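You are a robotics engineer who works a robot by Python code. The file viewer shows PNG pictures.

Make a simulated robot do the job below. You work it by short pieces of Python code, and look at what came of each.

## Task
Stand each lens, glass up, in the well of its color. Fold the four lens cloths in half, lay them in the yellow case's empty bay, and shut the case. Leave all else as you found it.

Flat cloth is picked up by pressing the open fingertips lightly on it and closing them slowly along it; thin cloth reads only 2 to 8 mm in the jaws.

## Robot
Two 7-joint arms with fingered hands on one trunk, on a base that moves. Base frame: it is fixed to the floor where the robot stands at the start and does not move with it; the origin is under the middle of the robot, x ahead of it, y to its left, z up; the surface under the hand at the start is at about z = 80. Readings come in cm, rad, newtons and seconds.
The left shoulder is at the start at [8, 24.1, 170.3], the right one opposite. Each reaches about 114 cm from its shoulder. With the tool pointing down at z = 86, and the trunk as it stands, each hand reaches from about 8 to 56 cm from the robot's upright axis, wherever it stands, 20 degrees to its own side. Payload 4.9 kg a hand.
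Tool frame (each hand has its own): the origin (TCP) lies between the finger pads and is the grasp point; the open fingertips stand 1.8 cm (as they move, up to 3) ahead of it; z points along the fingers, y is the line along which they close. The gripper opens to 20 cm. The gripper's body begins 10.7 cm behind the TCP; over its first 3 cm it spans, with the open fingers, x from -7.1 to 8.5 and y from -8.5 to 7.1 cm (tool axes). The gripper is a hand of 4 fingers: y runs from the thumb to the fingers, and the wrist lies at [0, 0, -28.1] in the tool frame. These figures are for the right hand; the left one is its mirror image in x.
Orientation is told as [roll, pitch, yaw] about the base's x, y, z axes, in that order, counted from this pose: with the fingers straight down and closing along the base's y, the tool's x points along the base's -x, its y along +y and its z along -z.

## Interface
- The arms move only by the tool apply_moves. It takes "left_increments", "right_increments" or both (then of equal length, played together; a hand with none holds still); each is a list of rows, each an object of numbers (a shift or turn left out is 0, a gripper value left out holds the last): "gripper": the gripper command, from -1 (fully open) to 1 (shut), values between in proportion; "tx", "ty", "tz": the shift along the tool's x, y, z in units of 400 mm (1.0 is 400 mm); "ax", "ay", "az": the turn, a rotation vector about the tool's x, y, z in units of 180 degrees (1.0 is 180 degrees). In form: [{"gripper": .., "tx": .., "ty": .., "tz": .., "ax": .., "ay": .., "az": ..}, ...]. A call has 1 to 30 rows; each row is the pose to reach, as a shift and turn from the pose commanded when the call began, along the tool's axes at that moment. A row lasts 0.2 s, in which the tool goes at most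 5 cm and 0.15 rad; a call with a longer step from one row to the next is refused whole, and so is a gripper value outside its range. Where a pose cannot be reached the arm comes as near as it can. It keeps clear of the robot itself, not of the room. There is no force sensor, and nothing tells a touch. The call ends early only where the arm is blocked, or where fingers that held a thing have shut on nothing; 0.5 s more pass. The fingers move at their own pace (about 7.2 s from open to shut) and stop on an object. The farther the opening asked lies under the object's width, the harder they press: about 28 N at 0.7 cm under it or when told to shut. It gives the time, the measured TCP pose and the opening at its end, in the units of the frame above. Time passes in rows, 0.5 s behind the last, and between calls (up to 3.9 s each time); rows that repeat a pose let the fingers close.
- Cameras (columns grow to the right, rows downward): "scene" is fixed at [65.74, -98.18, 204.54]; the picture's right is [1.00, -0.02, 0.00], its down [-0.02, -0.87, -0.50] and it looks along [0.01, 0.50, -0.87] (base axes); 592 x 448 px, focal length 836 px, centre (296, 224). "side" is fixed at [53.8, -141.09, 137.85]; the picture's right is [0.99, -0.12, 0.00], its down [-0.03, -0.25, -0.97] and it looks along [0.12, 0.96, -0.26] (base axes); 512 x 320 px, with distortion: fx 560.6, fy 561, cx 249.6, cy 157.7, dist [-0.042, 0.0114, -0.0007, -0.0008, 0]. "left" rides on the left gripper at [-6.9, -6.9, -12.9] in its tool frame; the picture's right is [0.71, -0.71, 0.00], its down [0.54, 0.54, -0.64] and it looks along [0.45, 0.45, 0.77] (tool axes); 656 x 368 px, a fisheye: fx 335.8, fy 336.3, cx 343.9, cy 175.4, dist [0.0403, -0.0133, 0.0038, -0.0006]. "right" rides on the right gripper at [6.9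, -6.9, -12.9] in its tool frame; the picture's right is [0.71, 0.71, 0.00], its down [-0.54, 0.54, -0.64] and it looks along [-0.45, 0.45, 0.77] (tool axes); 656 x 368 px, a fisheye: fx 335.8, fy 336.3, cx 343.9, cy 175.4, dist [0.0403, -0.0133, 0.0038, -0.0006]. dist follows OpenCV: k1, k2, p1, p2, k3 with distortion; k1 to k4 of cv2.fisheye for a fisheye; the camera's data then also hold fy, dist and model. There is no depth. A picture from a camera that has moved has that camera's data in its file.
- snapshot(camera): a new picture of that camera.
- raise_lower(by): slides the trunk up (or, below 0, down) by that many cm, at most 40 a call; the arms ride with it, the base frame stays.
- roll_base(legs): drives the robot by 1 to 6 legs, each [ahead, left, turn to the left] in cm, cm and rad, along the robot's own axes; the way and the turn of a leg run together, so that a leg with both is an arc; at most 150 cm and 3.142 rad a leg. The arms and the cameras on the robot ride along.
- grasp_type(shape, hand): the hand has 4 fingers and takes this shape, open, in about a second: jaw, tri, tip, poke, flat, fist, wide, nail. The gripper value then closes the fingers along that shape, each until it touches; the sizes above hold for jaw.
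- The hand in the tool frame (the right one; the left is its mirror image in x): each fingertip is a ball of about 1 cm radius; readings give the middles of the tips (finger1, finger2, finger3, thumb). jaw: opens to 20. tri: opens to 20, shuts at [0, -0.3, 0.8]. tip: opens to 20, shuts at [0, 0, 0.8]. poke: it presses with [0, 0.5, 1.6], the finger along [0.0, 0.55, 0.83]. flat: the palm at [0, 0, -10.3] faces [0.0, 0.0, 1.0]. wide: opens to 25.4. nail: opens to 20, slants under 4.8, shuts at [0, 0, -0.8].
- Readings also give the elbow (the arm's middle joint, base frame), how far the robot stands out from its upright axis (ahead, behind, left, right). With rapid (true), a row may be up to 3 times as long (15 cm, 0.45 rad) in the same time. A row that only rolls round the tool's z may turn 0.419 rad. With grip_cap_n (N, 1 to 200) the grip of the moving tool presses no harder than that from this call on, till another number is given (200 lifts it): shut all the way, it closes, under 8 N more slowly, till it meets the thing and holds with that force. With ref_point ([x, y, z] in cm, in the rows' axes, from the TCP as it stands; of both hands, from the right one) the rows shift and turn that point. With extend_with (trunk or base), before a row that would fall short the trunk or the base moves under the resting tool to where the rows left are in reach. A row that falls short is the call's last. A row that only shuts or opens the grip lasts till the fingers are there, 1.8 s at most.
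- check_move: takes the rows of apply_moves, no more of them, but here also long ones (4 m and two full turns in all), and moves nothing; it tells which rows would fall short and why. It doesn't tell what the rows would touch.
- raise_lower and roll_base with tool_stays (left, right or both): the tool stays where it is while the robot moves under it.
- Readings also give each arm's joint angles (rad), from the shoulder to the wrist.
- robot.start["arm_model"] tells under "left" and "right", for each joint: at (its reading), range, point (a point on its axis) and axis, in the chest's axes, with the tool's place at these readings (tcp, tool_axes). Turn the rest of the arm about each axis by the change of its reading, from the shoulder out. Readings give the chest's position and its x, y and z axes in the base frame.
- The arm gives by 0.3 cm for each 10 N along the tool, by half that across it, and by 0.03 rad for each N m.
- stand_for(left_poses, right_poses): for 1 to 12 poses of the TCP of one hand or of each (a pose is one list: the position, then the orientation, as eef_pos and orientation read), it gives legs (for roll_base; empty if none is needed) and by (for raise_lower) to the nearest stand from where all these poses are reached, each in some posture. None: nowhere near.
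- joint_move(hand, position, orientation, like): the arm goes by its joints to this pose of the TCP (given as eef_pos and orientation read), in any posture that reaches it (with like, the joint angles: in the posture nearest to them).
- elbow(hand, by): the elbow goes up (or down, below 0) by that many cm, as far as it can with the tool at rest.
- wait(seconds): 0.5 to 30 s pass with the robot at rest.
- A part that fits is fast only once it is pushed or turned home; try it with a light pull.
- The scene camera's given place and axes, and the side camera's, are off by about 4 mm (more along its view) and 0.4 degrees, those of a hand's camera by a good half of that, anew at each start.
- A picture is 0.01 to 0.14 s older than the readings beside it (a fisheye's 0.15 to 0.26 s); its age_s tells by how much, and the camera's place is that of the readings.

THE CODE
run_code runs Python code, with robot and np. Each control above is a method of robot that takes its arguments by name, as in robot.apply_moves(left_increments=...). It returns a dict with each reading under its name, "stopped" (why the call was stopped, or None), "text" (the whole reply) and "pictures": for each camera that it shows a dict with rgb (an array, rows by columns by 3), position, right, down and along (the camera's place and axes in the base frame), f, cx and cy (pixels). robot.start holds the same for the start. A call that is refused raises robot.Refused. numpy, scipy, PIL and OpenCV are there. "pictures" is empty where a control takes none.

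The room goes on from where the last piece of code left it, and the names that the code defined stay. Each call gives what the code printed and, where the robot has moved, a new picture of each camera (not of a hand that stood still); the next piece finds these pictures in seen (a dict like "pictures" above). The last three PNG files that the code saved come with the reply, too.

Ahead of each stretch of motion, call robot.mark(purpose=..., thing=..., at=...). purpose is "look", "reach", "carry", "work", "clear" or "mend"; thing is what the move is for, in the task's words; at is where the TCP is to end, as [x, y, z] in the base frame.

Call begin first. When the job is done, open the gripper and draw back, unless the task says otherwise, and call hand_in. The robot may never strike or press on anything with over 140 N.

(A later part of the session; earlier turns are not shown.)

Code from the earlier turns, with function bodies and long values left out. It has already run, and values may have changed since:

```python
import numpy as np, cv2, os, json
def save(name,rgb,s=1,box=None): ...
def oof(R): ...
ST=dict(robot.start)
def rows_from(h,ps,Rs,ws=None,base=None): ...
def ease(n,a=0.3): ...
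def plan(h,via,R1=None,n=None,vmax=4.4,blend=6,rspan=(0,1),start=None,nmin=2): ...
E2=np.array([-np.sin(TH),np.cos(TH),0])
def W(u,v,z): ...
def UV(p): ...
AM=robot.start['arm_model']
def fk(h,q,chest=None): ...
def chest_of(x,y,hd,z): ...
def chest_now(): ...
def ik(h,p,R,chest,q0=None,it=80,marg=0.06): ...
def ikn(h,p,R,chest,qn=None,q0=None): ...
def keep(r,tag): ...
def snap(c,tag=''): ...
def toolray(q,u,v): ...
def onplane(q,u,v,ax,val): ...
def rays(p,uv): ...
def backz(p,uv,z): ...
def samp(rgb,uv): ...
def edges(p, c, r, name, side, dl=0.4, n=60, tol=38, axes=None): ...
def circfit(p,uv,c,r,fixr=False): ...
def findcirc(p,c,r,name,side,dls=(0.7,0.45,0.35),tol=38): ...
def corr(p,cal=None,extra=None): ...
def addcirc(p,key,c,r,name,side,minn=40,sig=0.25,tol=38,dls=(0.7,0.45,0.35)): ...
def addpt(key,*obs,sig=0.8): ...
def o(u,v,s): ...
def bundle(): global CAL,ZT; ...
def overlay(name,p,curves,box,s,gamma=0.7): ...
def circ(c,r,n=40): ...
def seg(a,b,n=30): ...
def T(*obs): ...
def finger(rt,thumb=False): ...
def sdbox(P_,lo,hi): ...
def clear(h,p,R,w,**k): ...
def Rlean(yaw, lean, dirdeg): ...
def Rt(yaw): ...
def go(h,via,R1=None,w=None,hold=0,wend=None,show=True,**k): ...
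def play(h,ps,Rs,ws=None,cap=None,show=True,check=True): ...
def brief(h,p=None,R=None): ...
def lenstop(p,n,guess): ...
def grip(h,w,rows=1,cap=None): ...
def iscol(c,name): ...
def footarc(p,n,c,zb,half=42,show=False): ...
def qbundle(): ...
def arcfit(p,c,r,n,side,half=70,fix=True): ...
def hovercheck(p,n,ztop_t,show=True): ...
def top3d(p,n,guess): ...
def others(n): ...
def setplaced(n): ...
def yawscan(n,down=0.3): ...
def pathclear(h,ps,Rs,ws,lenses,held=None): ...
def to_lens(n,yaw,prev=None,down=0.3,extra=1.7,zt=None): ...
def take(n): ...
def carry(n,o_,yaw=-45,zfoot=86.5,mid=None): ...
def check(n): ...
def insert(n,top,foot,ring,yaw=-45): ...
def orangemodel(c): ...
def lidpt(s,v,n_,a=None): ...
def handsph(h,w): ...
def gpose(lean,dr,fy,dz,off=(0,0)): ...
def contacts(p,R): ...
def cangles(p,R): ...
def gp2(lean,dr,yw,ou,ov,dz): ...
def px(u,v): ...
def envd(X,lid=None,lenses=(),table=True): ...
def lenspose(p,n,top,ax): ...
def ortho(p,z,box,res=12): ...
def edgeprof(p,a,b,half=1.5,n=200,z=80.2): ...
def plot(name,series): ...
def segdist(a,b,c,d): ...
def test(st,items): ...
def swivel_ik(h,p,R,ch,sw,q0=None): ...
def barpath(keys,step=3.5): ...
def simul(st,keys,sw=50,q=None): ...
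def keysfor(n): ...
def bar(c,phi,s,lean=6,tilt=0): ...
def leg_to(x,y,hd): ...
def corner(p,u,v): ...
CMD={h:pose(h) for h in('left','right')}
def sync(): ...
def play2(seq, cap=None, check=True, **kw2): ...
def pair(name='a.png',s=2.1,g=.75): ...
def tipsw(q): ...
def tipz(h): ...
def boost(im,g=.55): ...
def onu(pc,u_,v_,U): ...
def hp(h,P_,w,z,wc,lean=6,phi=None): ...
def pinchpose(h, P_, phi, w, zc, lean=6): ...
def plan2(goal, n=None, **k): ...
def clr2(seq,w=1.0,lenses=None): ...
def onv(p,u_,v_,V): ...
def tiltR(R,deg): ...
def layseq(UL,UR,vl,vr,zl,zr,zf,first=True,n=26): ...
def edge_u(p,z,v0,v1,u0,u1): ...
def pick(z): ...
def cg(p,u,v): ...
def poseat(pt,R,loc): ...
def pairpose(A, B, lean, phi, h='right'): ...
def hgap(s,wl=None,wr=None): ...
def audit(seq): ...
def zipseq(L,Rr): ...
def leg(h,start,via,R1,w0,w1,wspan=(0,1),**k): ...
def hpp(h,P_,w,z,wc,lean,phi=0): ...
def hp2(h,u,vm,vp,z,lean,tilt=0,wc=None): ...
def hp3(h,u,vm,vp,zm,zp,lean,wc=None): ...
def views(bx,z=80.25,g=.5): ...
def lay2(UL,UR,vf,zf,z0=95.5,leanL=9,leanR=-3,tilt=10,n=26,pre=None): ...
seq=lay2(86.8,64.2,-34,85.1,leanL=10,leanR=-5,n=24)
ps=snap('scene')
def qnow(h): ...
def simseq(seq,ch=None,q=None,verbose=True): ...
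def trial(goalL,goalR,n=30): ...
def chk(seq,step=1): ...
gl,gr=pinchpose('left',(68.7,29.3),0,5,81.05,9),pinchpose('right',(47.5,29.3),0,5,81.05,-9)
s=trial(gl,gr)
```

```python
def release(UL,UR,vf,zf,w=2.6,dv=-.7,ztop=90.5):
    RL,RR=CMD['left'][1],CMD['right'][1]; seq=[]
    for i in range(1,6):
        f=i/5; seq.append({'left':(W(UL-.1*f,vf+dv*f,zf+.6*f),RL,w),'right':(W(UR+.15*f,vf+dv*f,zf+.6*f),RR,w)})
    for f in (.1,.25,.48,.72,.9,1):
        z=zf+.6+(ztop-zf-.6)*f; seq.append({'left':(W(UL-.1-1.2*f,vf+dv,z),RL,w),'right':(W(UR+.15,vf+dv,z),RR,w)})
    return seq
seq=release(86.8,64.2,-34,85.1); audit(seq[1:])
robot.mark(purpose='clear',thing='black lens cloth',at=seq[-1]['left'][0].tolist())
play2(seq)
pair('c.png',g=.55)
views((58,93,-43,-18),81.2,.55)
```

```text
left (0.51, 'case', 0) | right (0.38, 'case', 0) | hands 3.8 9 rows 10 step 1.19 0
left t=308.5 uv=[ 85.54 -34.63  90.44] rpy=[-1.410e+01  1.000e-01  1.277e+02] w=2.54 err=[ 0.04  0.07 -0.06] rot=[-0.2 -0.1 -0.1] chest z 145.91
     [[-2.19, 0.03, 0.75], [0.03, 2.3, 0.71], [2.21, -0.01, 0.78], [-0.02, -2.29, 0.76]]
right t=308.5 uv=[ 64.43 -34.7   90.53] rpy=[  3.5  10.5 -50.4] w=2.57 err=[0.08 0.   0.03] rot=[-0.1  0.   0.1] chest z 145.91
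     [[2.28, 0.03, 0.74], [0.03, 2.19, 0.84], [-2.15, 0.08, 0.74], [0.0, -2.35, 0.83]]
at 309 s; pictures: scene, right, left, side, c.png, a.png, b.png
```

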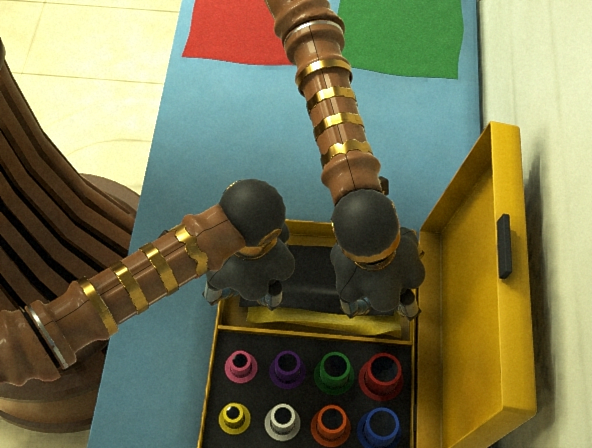

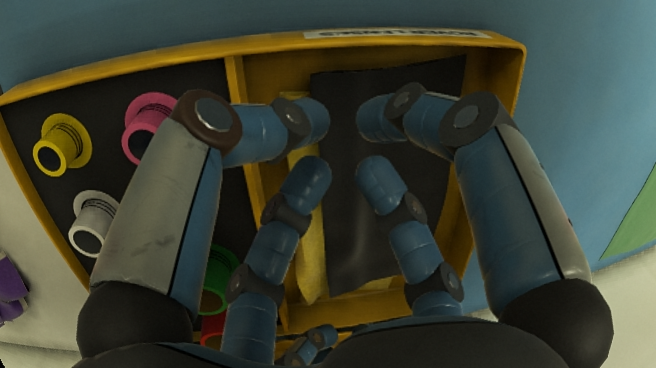

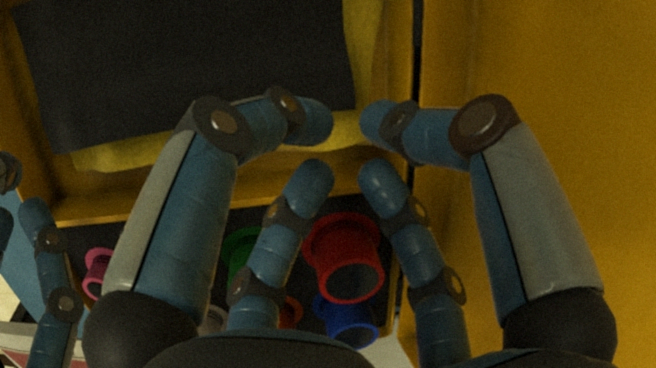

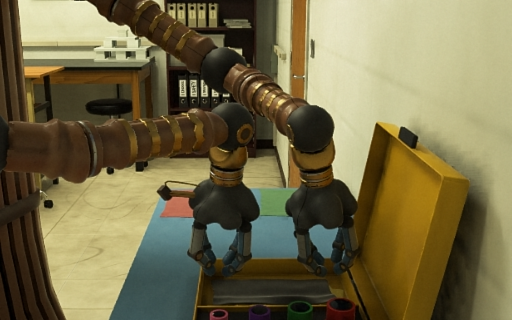

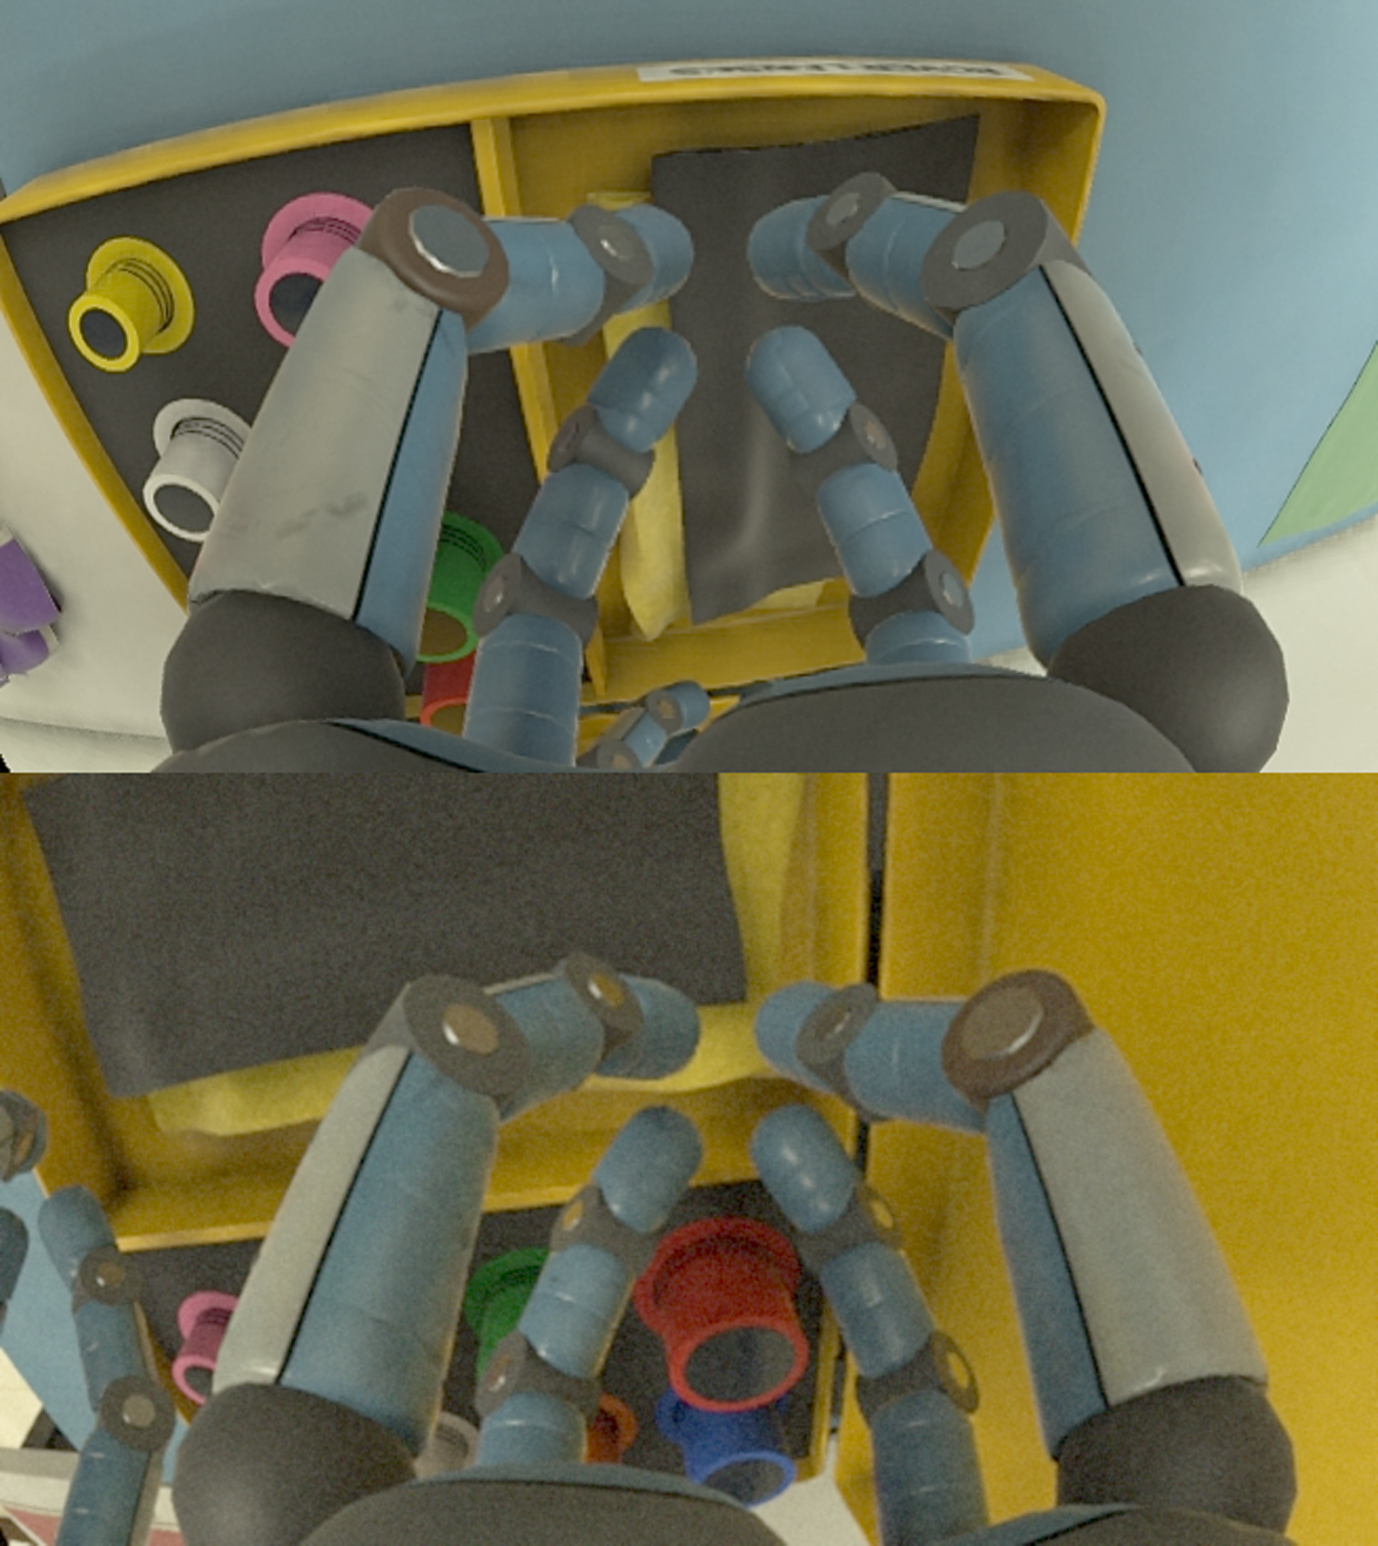

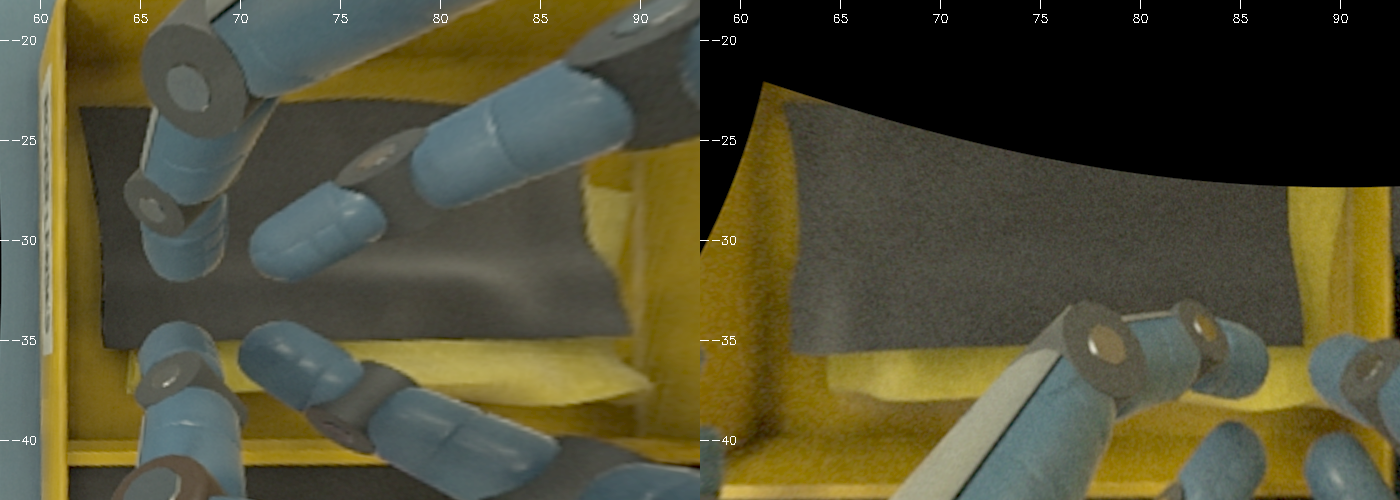

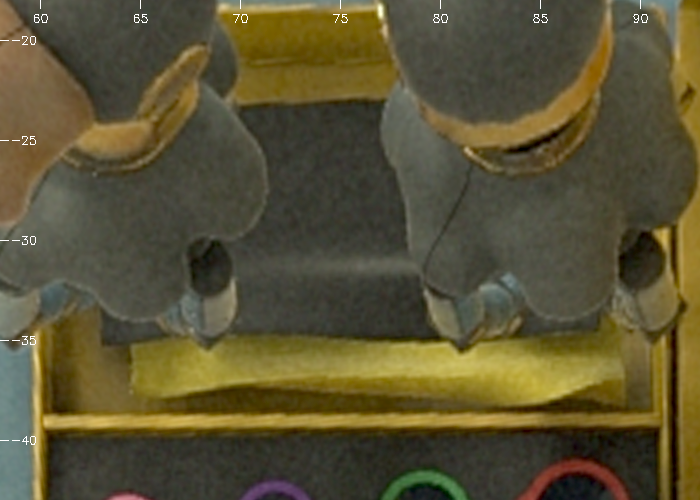

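```python
gl=hp3('left',68.9,29.45-2.6,29.45+2.6,83.3,83.3,6); gr=hp3('right',47.5,29.35-2.6,29.35+2.6,83.3,83.3,-6)
n=27
L=leg('left',CMD['left'],[W(85,-27,93),W(84,-10,93),gl[0]+[0,0,6]-5*E2,gl[0]],gl[1],2.6,gl[2],wspan=(.3,.8),n=n,rspan=(.15,.8),blend=[4,10,4])
Rr=leg('right',CMD['right'],[W(63,-27,93),W(60.5,-10,93),gr[0]+[0,0,6]-5*E2,gr[0]],gr[1],2.6,gr[2],wspan=(.3,.8),n=n,rspan=(.15,.8),blend=[4,10,4])
seq=zipseq(L,Rr); audit(seq); simseq(seq)
robot.mark(purpose='reach',thing='red lens cloth',at=gl[0].tolist())
play2(seq)
print(ST['left_joint angles'],ST['right_joint angles'],UV(np.array(ST['left_elbow'])),UV(np.array(ST['right_elbow'])))
bx=(40,78,12,47); views(bx,g=.7)
```

```text
left (2.25, 'table', 26) | right (2.25, 'table', 26) | hands 3.9 0 rows 27 step 3.26 0.013
err {'left': np.float64(0.0), 'right': np.float64(0.0)} gap 12.0 lim {'left': np.float64(0.04), 'right': np.float64(0.39)}
   left [ 1.83  1.08 -2.05  1.95  0.86 -1.28 -1.69] elbow [ 35.  51. 123.] shoulder [ 28.  13. 146.]
   right [-0.85  0.97 -1.37  1.02  1.06 -1.42  0.72] elbow [ 43. -11. 121.] shoulder [ 12. -33. 146.]
left t=315.0 uv=[71.49 29.49 84.36] rpy=[ -4.4   4.3 128.3] w=5.37 err=[ 0.08  0.04 -0.01] rot=[ 0.1 -0.2 -0.2] chest z 145.82
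     [[-3.71, -0.03, 0.74], [-0.01, 3.69, 0.82], [3.65, 0.03, 0.81], [0.07, -3.74, 0.79]]
right t=315.0 uv=[45.11 29.37 84.4 ] rpy=[ -4.2   4.3 -51.6] w=5.37 err=[0.11 0.02 0.03] rot=[ 0.1 -0.  -0.2] chest z 145.82
     [[3.7, 0.0, 0.8], [0.06, 3.67, 0.72], [-3.73, 0.06, 0.78], [0.02, -3.78, 0.89]]
[1.733, 1.232, -2.138, 1.957, 0.923, -1.143, -1.569] [-0.845, 0.976, -1.381, 1.025, 1.07, -1.414, 0.728] [ 38.04750386  52.69333402 128.9       ] [ 42.48620129 -11.20547634 121.4       ]
at 315 s; pictures: scene, right, left, side, a.png, b.png
```

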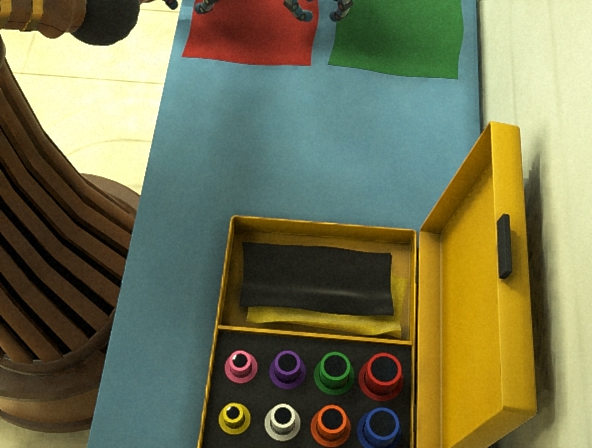

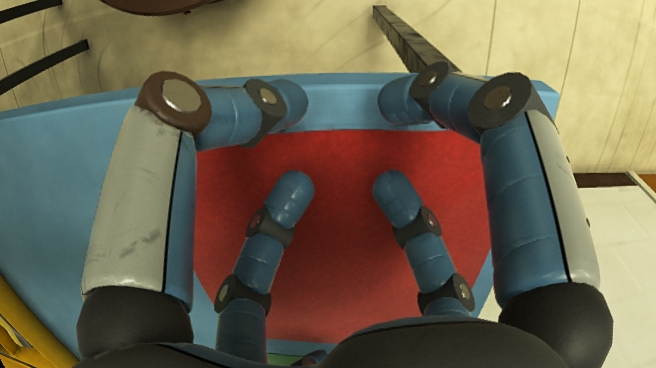

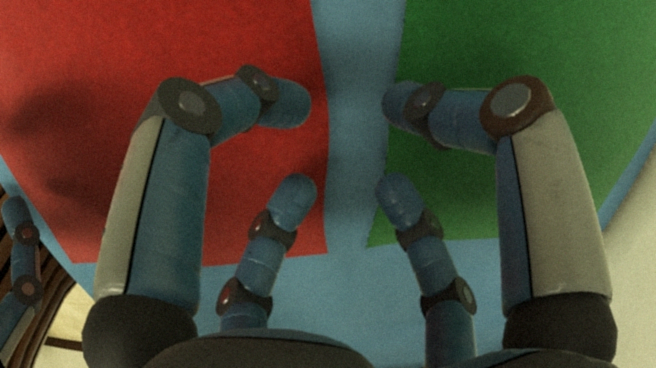

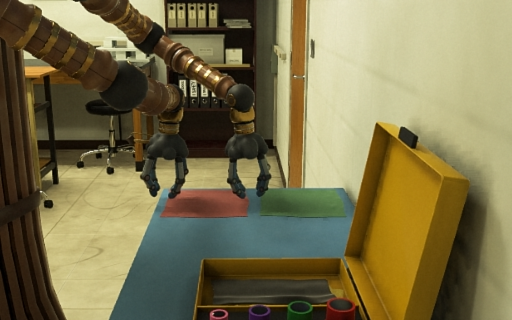

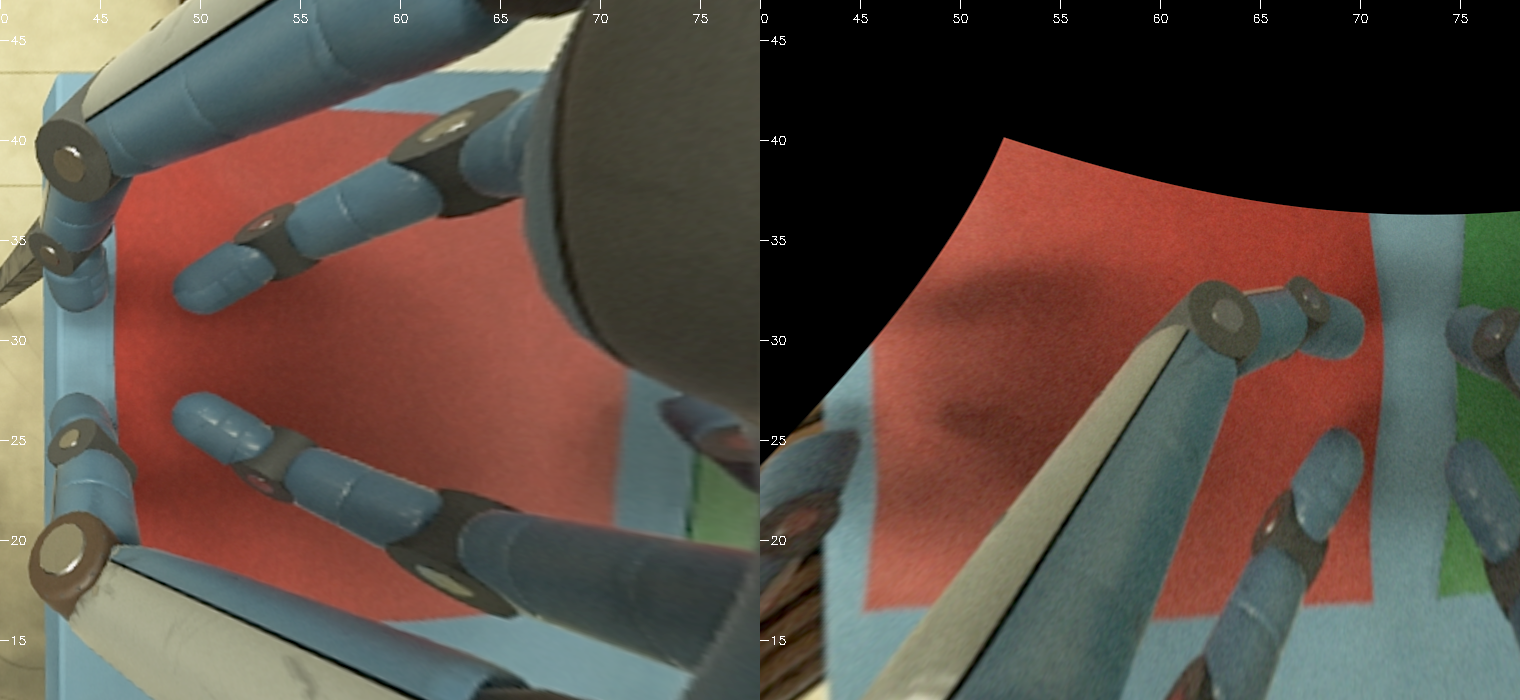

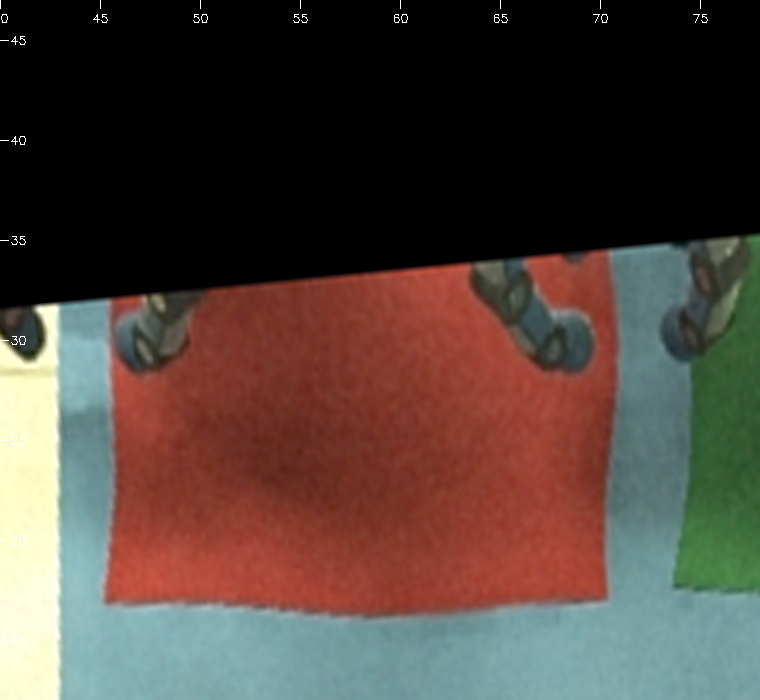

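```python
UL_,UR_=68.8,47.9; cL,cR=29.5,29.35; ZL,ZR=81.06,81.03
def closeseq(UL_,UR_,cL,cR,z0,a0=2.6,a1=1.5,n=10,lean=6.5):
    Ls=[];Rs=[]
    for f in (.3,.65,.9,1,1):
        Ls.append(hp3('left',UL_,cL-a0,cL+a0,z0+(ZL-z0)*f,z0+(ZL-z0)*f,lean)); Rs.append(hp3('right',UR_,cR-a0,cR+a0,z0+(ZR-z0)*f,z0+(ZR-z0)*f+.02,-lean))
    for i in range(1,n+1):
        a=a0-(a0-a1)*i/n
        Ls.append(hp3('left',UL_,cL-a,cL+a,ZL,ZL,lean)); Rs.append(hp3('right',UR_,cR-a,cR+a,ZR,ZR+.02,-lean))
    return zipseq(Ls,Rs)
seq=closeseq(UL_,UR_,cL,cR,83.3); audit(seq)
robot.mark(purpose='reach',thing='red lens cloth',at=seq[-1]['left'][0].tolist())
play2(seq,cap=3); print(tipz('left'),tipz('right'))
pair('c.png',g=.7)
ps=snap('scene'); save('b.png',boost(ortho(ps,80.25,bx,20),.8),1)
sd=snap('side'); save('a.png',boost(sd['rgb'],.8),7,(135,160,285,230))
```

```text
left (0.01, 'table', 3) | right (-0.02, 'table', 3) | hands 7.3 14 rows 15 step 0.79 0.01
left t=318.5 uv=[70.27 29.53 82.06] rpy=[ -4.7   4.4 128.7] w=2.46 err=[0.07 0.03 0.04] rot=[0.2 0.  0.2] chest z 145.82
     [[-2.08, -0.09, 0.65], [-0.06, 2.09, 0.72], [2.1, -0.1, 0.78], [0.0, -2.08, 0.81]]
right t=318.5 uv=[46.54 29.39 82.05] rpy=[ -4.5   4.8 -51.6] w=2.54 err=[0.04 0.05 0.05] rot=[-0.2  0.1 -0.1] chest z 145.82
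     [[2.1, -0.02, 0.65], [-0.08, 2.02, 0.75], [-2.06, 0.02, 0.73], [-0.02, -2.12, 0.69]]
[[68.94, 31.06, 81.26], [68.85, 28.09, 81.17], [71.91, 28.12, 81.45], [71.82, 31.01, 81.42]] [[44.98, 30.87, 81.58], [47.93, 30.77, 81.14], [47.91, 27.95, 81.15], [44.98, 27.89, 81.53]]
at 318 s; pictures: scene, right, left, side, c.png, b.png, a.png
```

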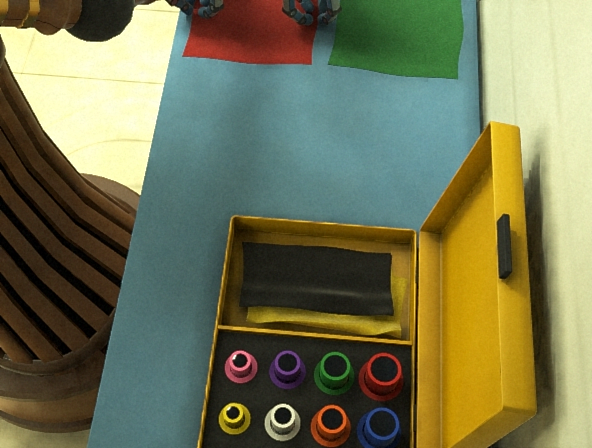

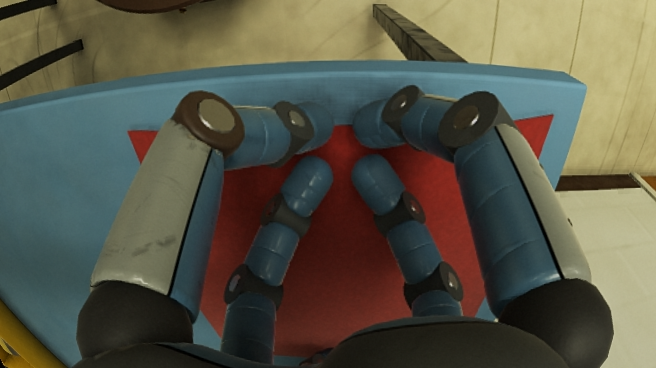

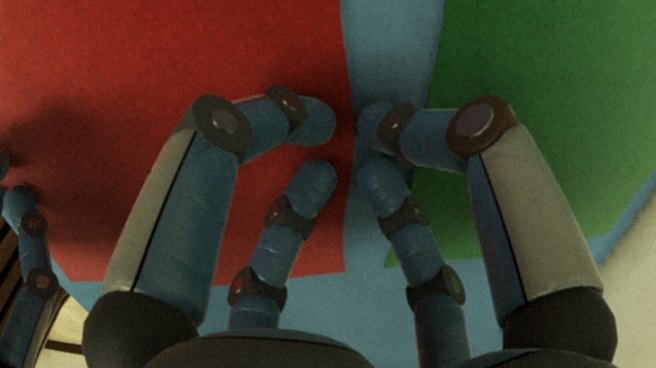

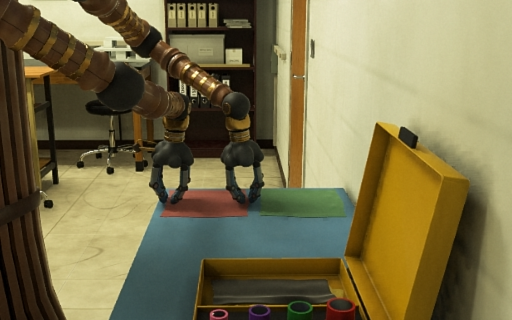

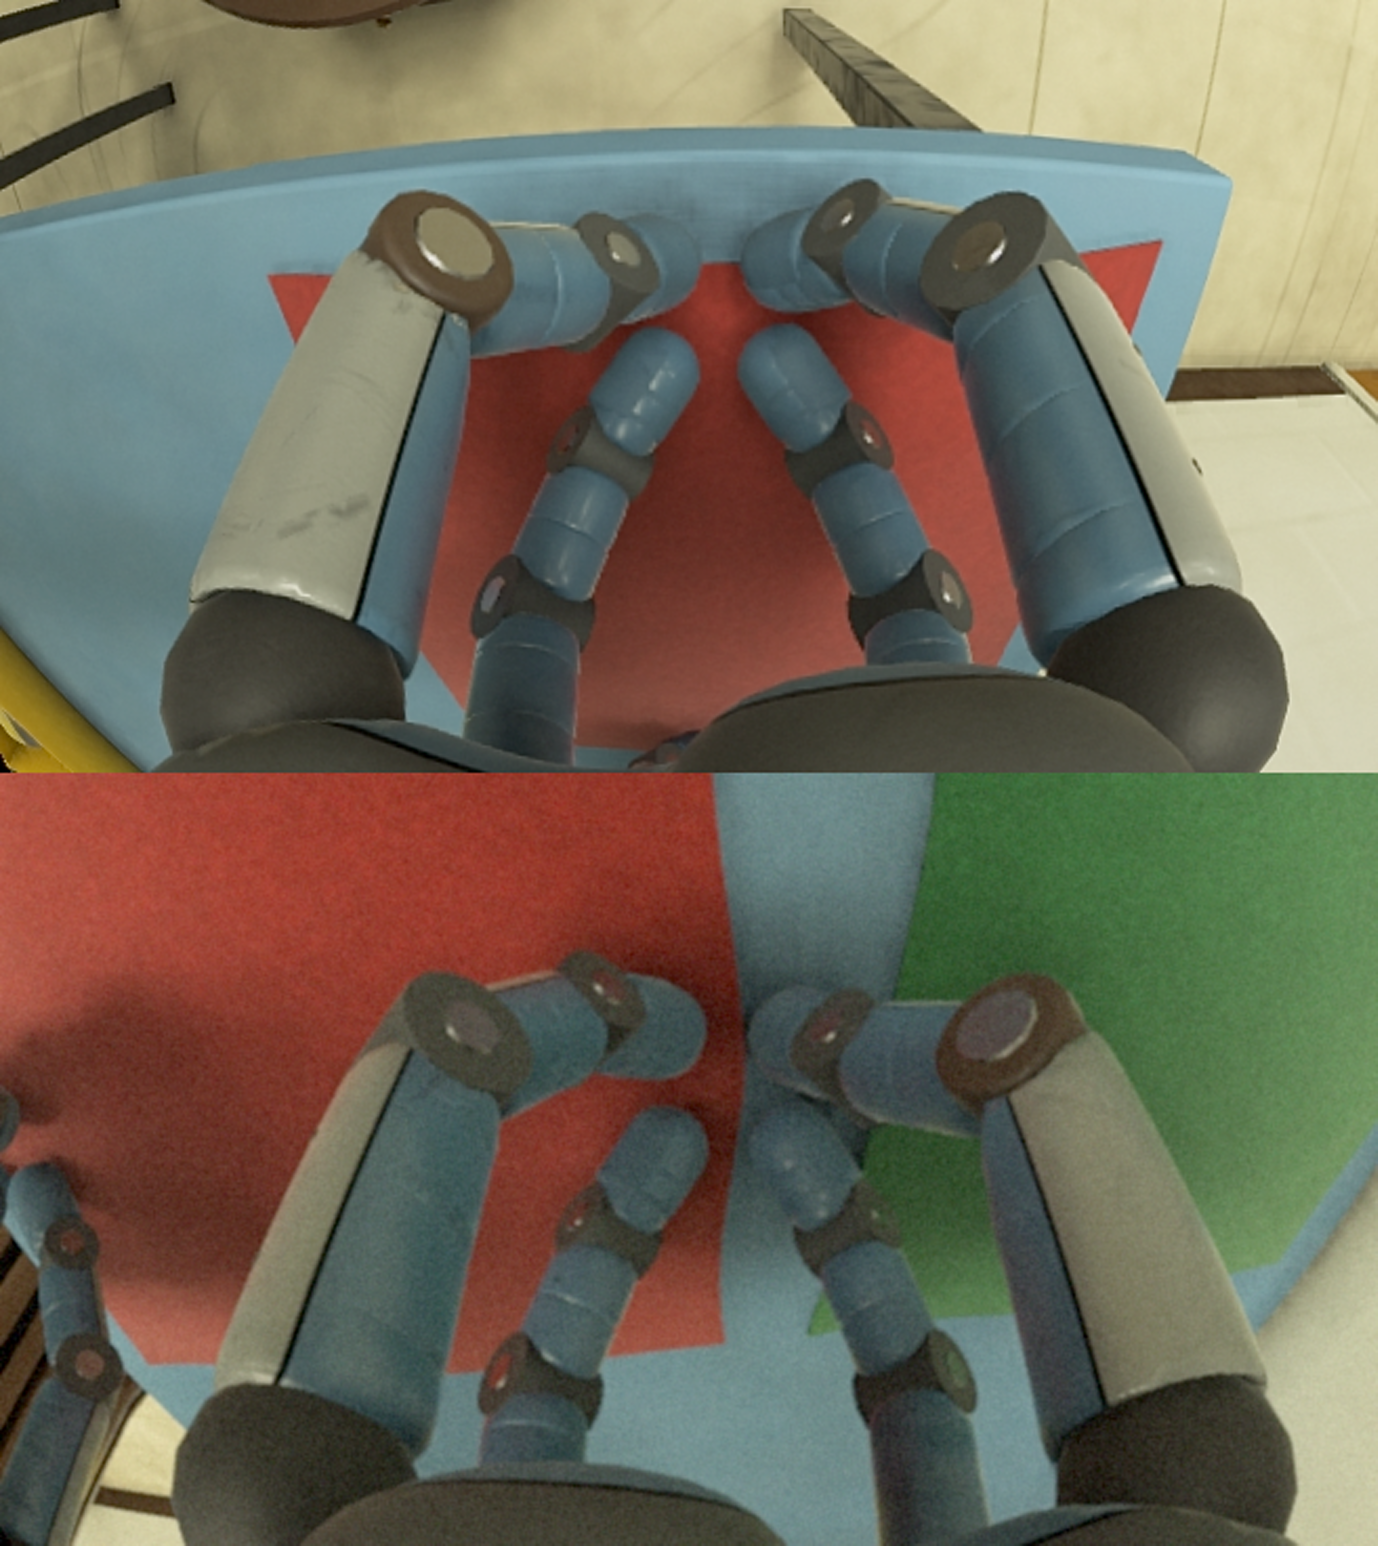

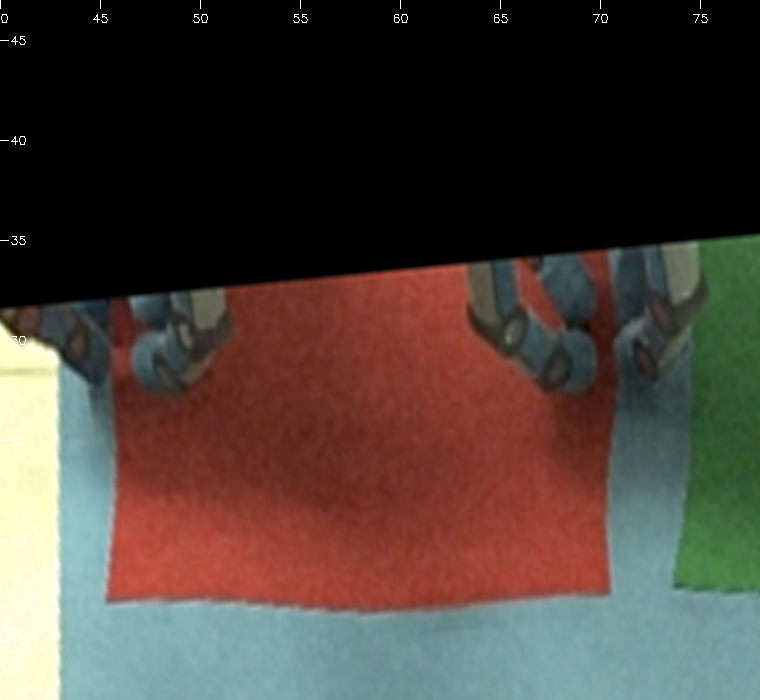

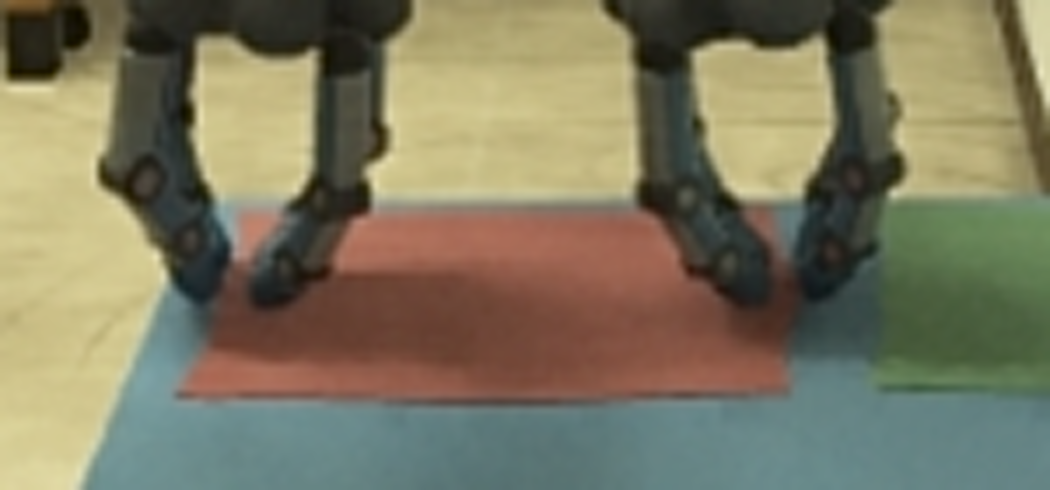

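```python
cL,cR=29.7,29.5
Ls=[];Rs=[]
def both(vm,vp,zm,zp,lean=6.5,wc=None):
    Ls.append(hp3('left',UL_,cL+vm,cL+vp,ZL+zm,ZL+zp,lean,wc)); Rs.append(hp3('right',UR_,cR+vm,cR+vp,ZR+zm,ZR+zp+.02,-lean,wc))
both(-1.65,1.35,.4,.4); both(-1.65,1.35,.7,.7)
n=16
for i in range(1,n+1):
    f=i/n; both(-1.65-5.35*f,1.35+.95*f,.8,.8)
for dz in (.55,.2,0,0): both(-7,2.3,dz,dz)
n=8
for i in range(1,n+1): both(-7,2.3-1.7*i/n,0,0)
seq=zipseq(Ls,Rs); audit(seq)
robot.mark(purpose='mend',thing='red lens cloth',at=seq[-1]['left'][0].tolist())
play2(seq,cap=3); print(tipz('left'),tipz('right'))
views(bx,g=.7); pair('c.png',g=.7)
```

```text
left (0.01, 'table', 20) | right (-0.02, 'table', 20) | hands 7.3 0 rows 30 step 0.4 0.001
left t=325.0 uv=[72.52 26.49 82.41] rpy=[ -4.6   4.4 128.6] w=8.72 err=[ 0.04 -0.01  0.12] rot=[0.1 0.1 0.1] chest z 145.92
     [[-5.52, -0.11, 0.77], [-0.04, 5.3, 0.76], [5.09, 0.01, 0.77], [0.03, -5.14, 0.82]]
right t=325.0 uv=[44.27 26.31 82.41] rpy=[ -4.5   4.6 -51.6] w=8.83 err=[0.06 0.01 0.14] rot=[-0.1 -0.1 -0.1] chest z 145.92
     [[5.22, -0.04, 0.72], [0.0, 5.32, 0.78], [-5.43, -0.07, 0.76], [-0.04, -5.31, 0.83]]
[[68.8, 30.47, 81.23], [68.86, 22.77, 81.23], [76.18, 22.89, 82.04], [76.24, 30.11, 82.01]] [[40.5, 29.98, 82.11], [47.93, 30.06, 81.22], [47.94, 22.41, 81.23], [40.46, 22.53, 82.0]]
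at 325 s; pictures: scene, right, left, side, a.png, b.png, c.png
```

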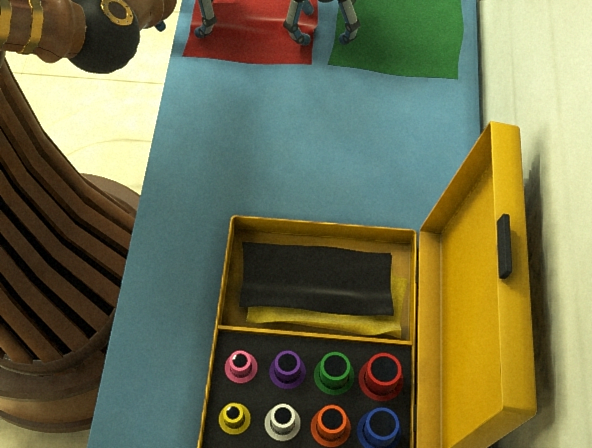

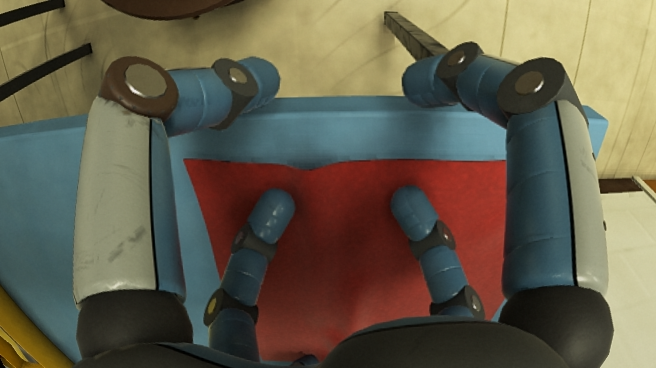

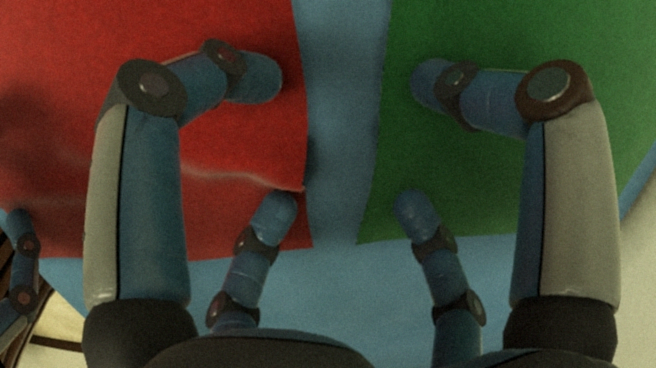

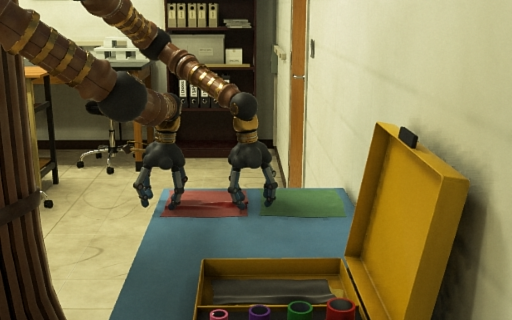

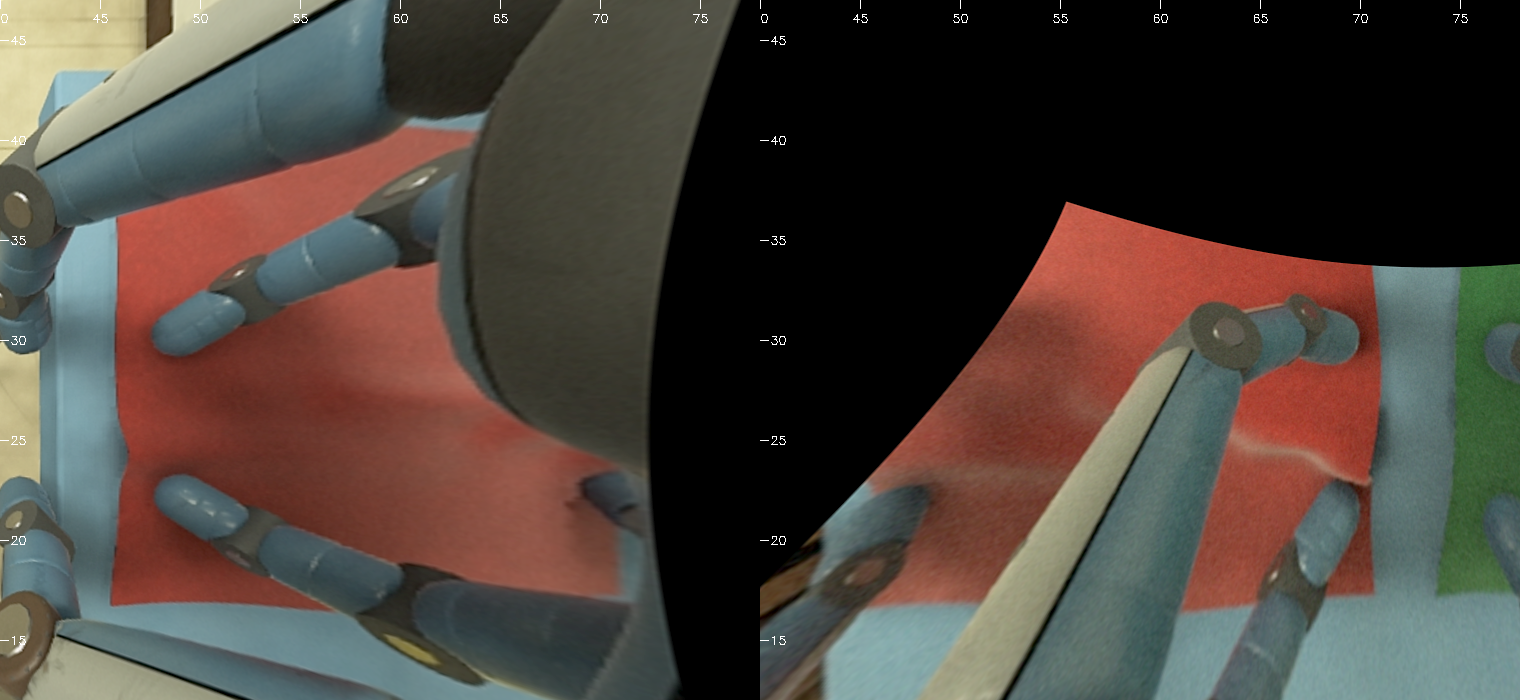

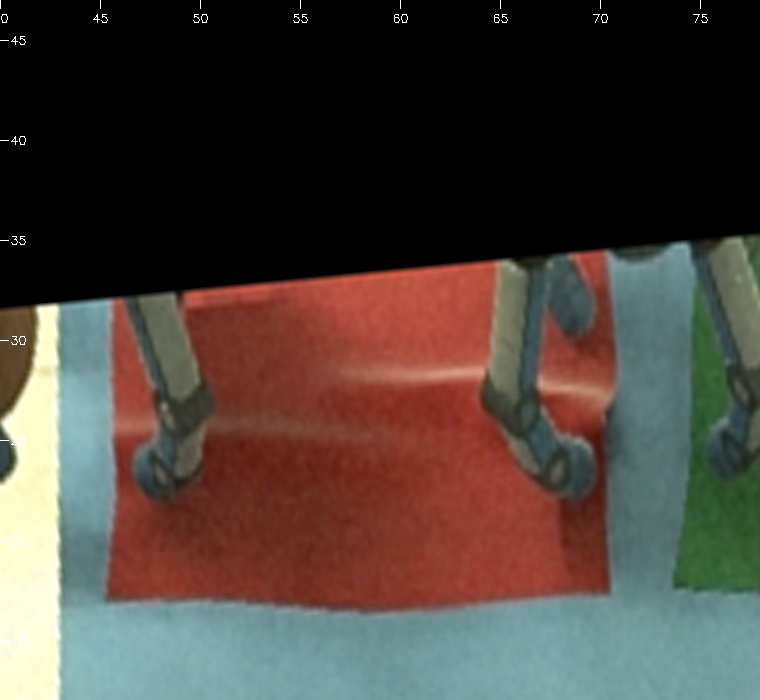

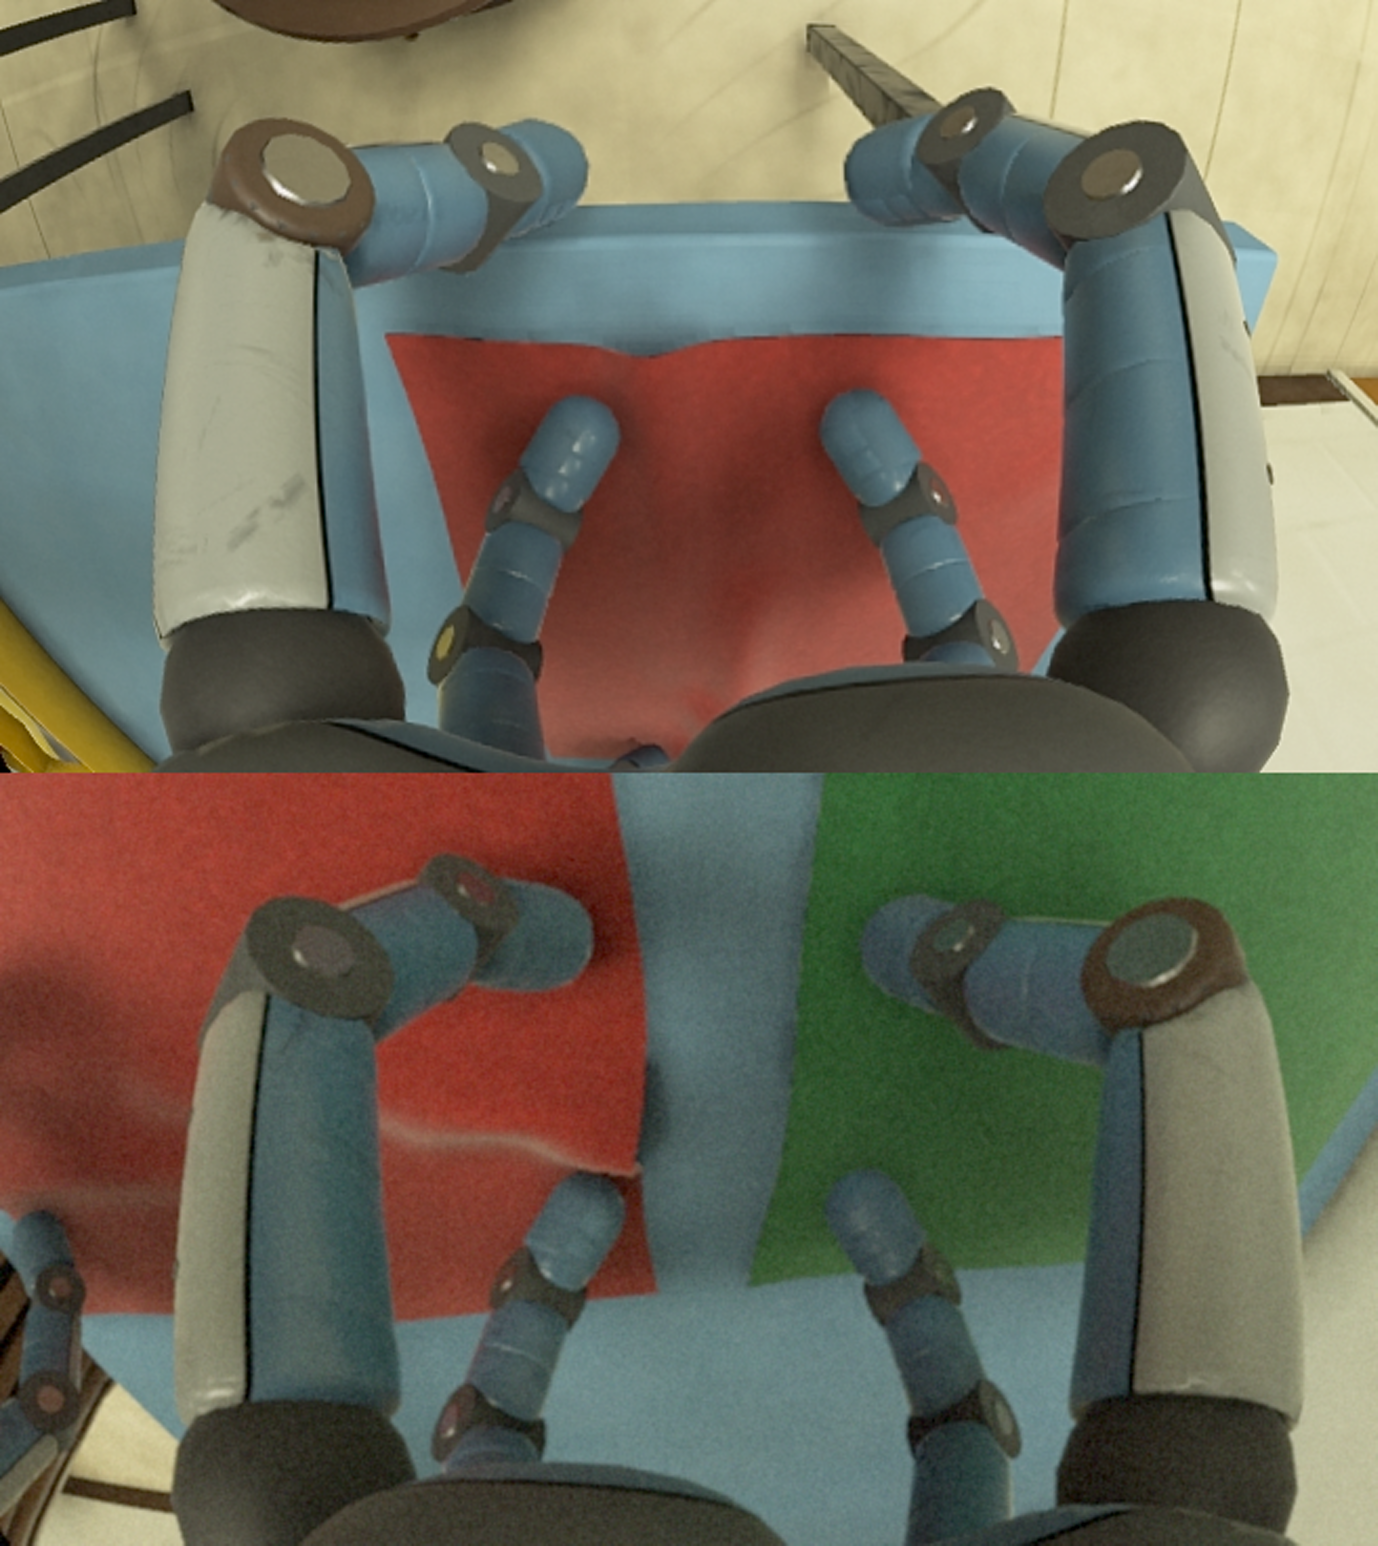

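```python
Ls=[];Rs=[]
n=6
for i in range(1,n+1): both(-7,.6+1.7*i/n,0,0)
both(-7,2.3,0,0); both(-7,2.3,.5,.5); both(-6.8,2.5,1.1,1.1)
for f in (.2,.45,.7,.9,1): both(-6.8+4.6*f,2.5+4.5*f,1.3,1.3)
for dz in (.6,.15,-.04,-.04): both(-2.2,7,dz-.02,dz+.02)
n=9
for i in range(1,n+1): both(-2.2,7-1.9*i/n,-.06,-.02)
seq=zipseq(Ls,Rs); audit(seq)
robot.mark(purpose='mend',thing='red lens cloth',at=seq[-1]['left'][0].tolist())
play2(seq,cap=3); print(tipz('left'),tipz('right'))
views(bx,g=.7); pair('c.png',g=.7)
```

```text
left (-0.05, 'table', 16) | right (-0.08, 'table', 16) | hands 11.6 26 rows 27 step 1.14 0.004
left t=330.9 uv=[72.36 31.17 82.3 ] rpy=[ -4.6   4.3 128.6] w=8.4 err=[0.02 0.02 0.07] rot=[-0.1  0.2  0.1] chest z 145.87
     [[-5.11, -0.2, 0.76], [-0.02, 5.03, 0.67], [4.75, -0.02, 0.68], [-0.01, -4.97, 0.66]]
right t=330.9 uv=[44.43 30.99 82.35] rpy=[ -4.1   4.8 -51.4] w=8.45 err=[0.06 0.05 0.14] rot=[ 0.  -0.2  0.1] chest z 145.87
     [[5.0, -0.03, 0.74], [0.06, 5.33, 0.79], [-5.11, 0.03, 0.75], [-0.01, -5.18, 0.81]]
[[68.98, 34.92, 81.18], [68.89, 27.62, 81.23], [75.79, 27.83, 81.98], [75.91, 34.7, 82.04]] [[40.81, 34.51, 82.04], [48.04, 34.82, 81.19], [47.96, 27.41, 81.17], [40.71, 27.32, 81.92]]
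at 331 s; pictures: scene, right, left, side, a.png, b.png, c.png
```

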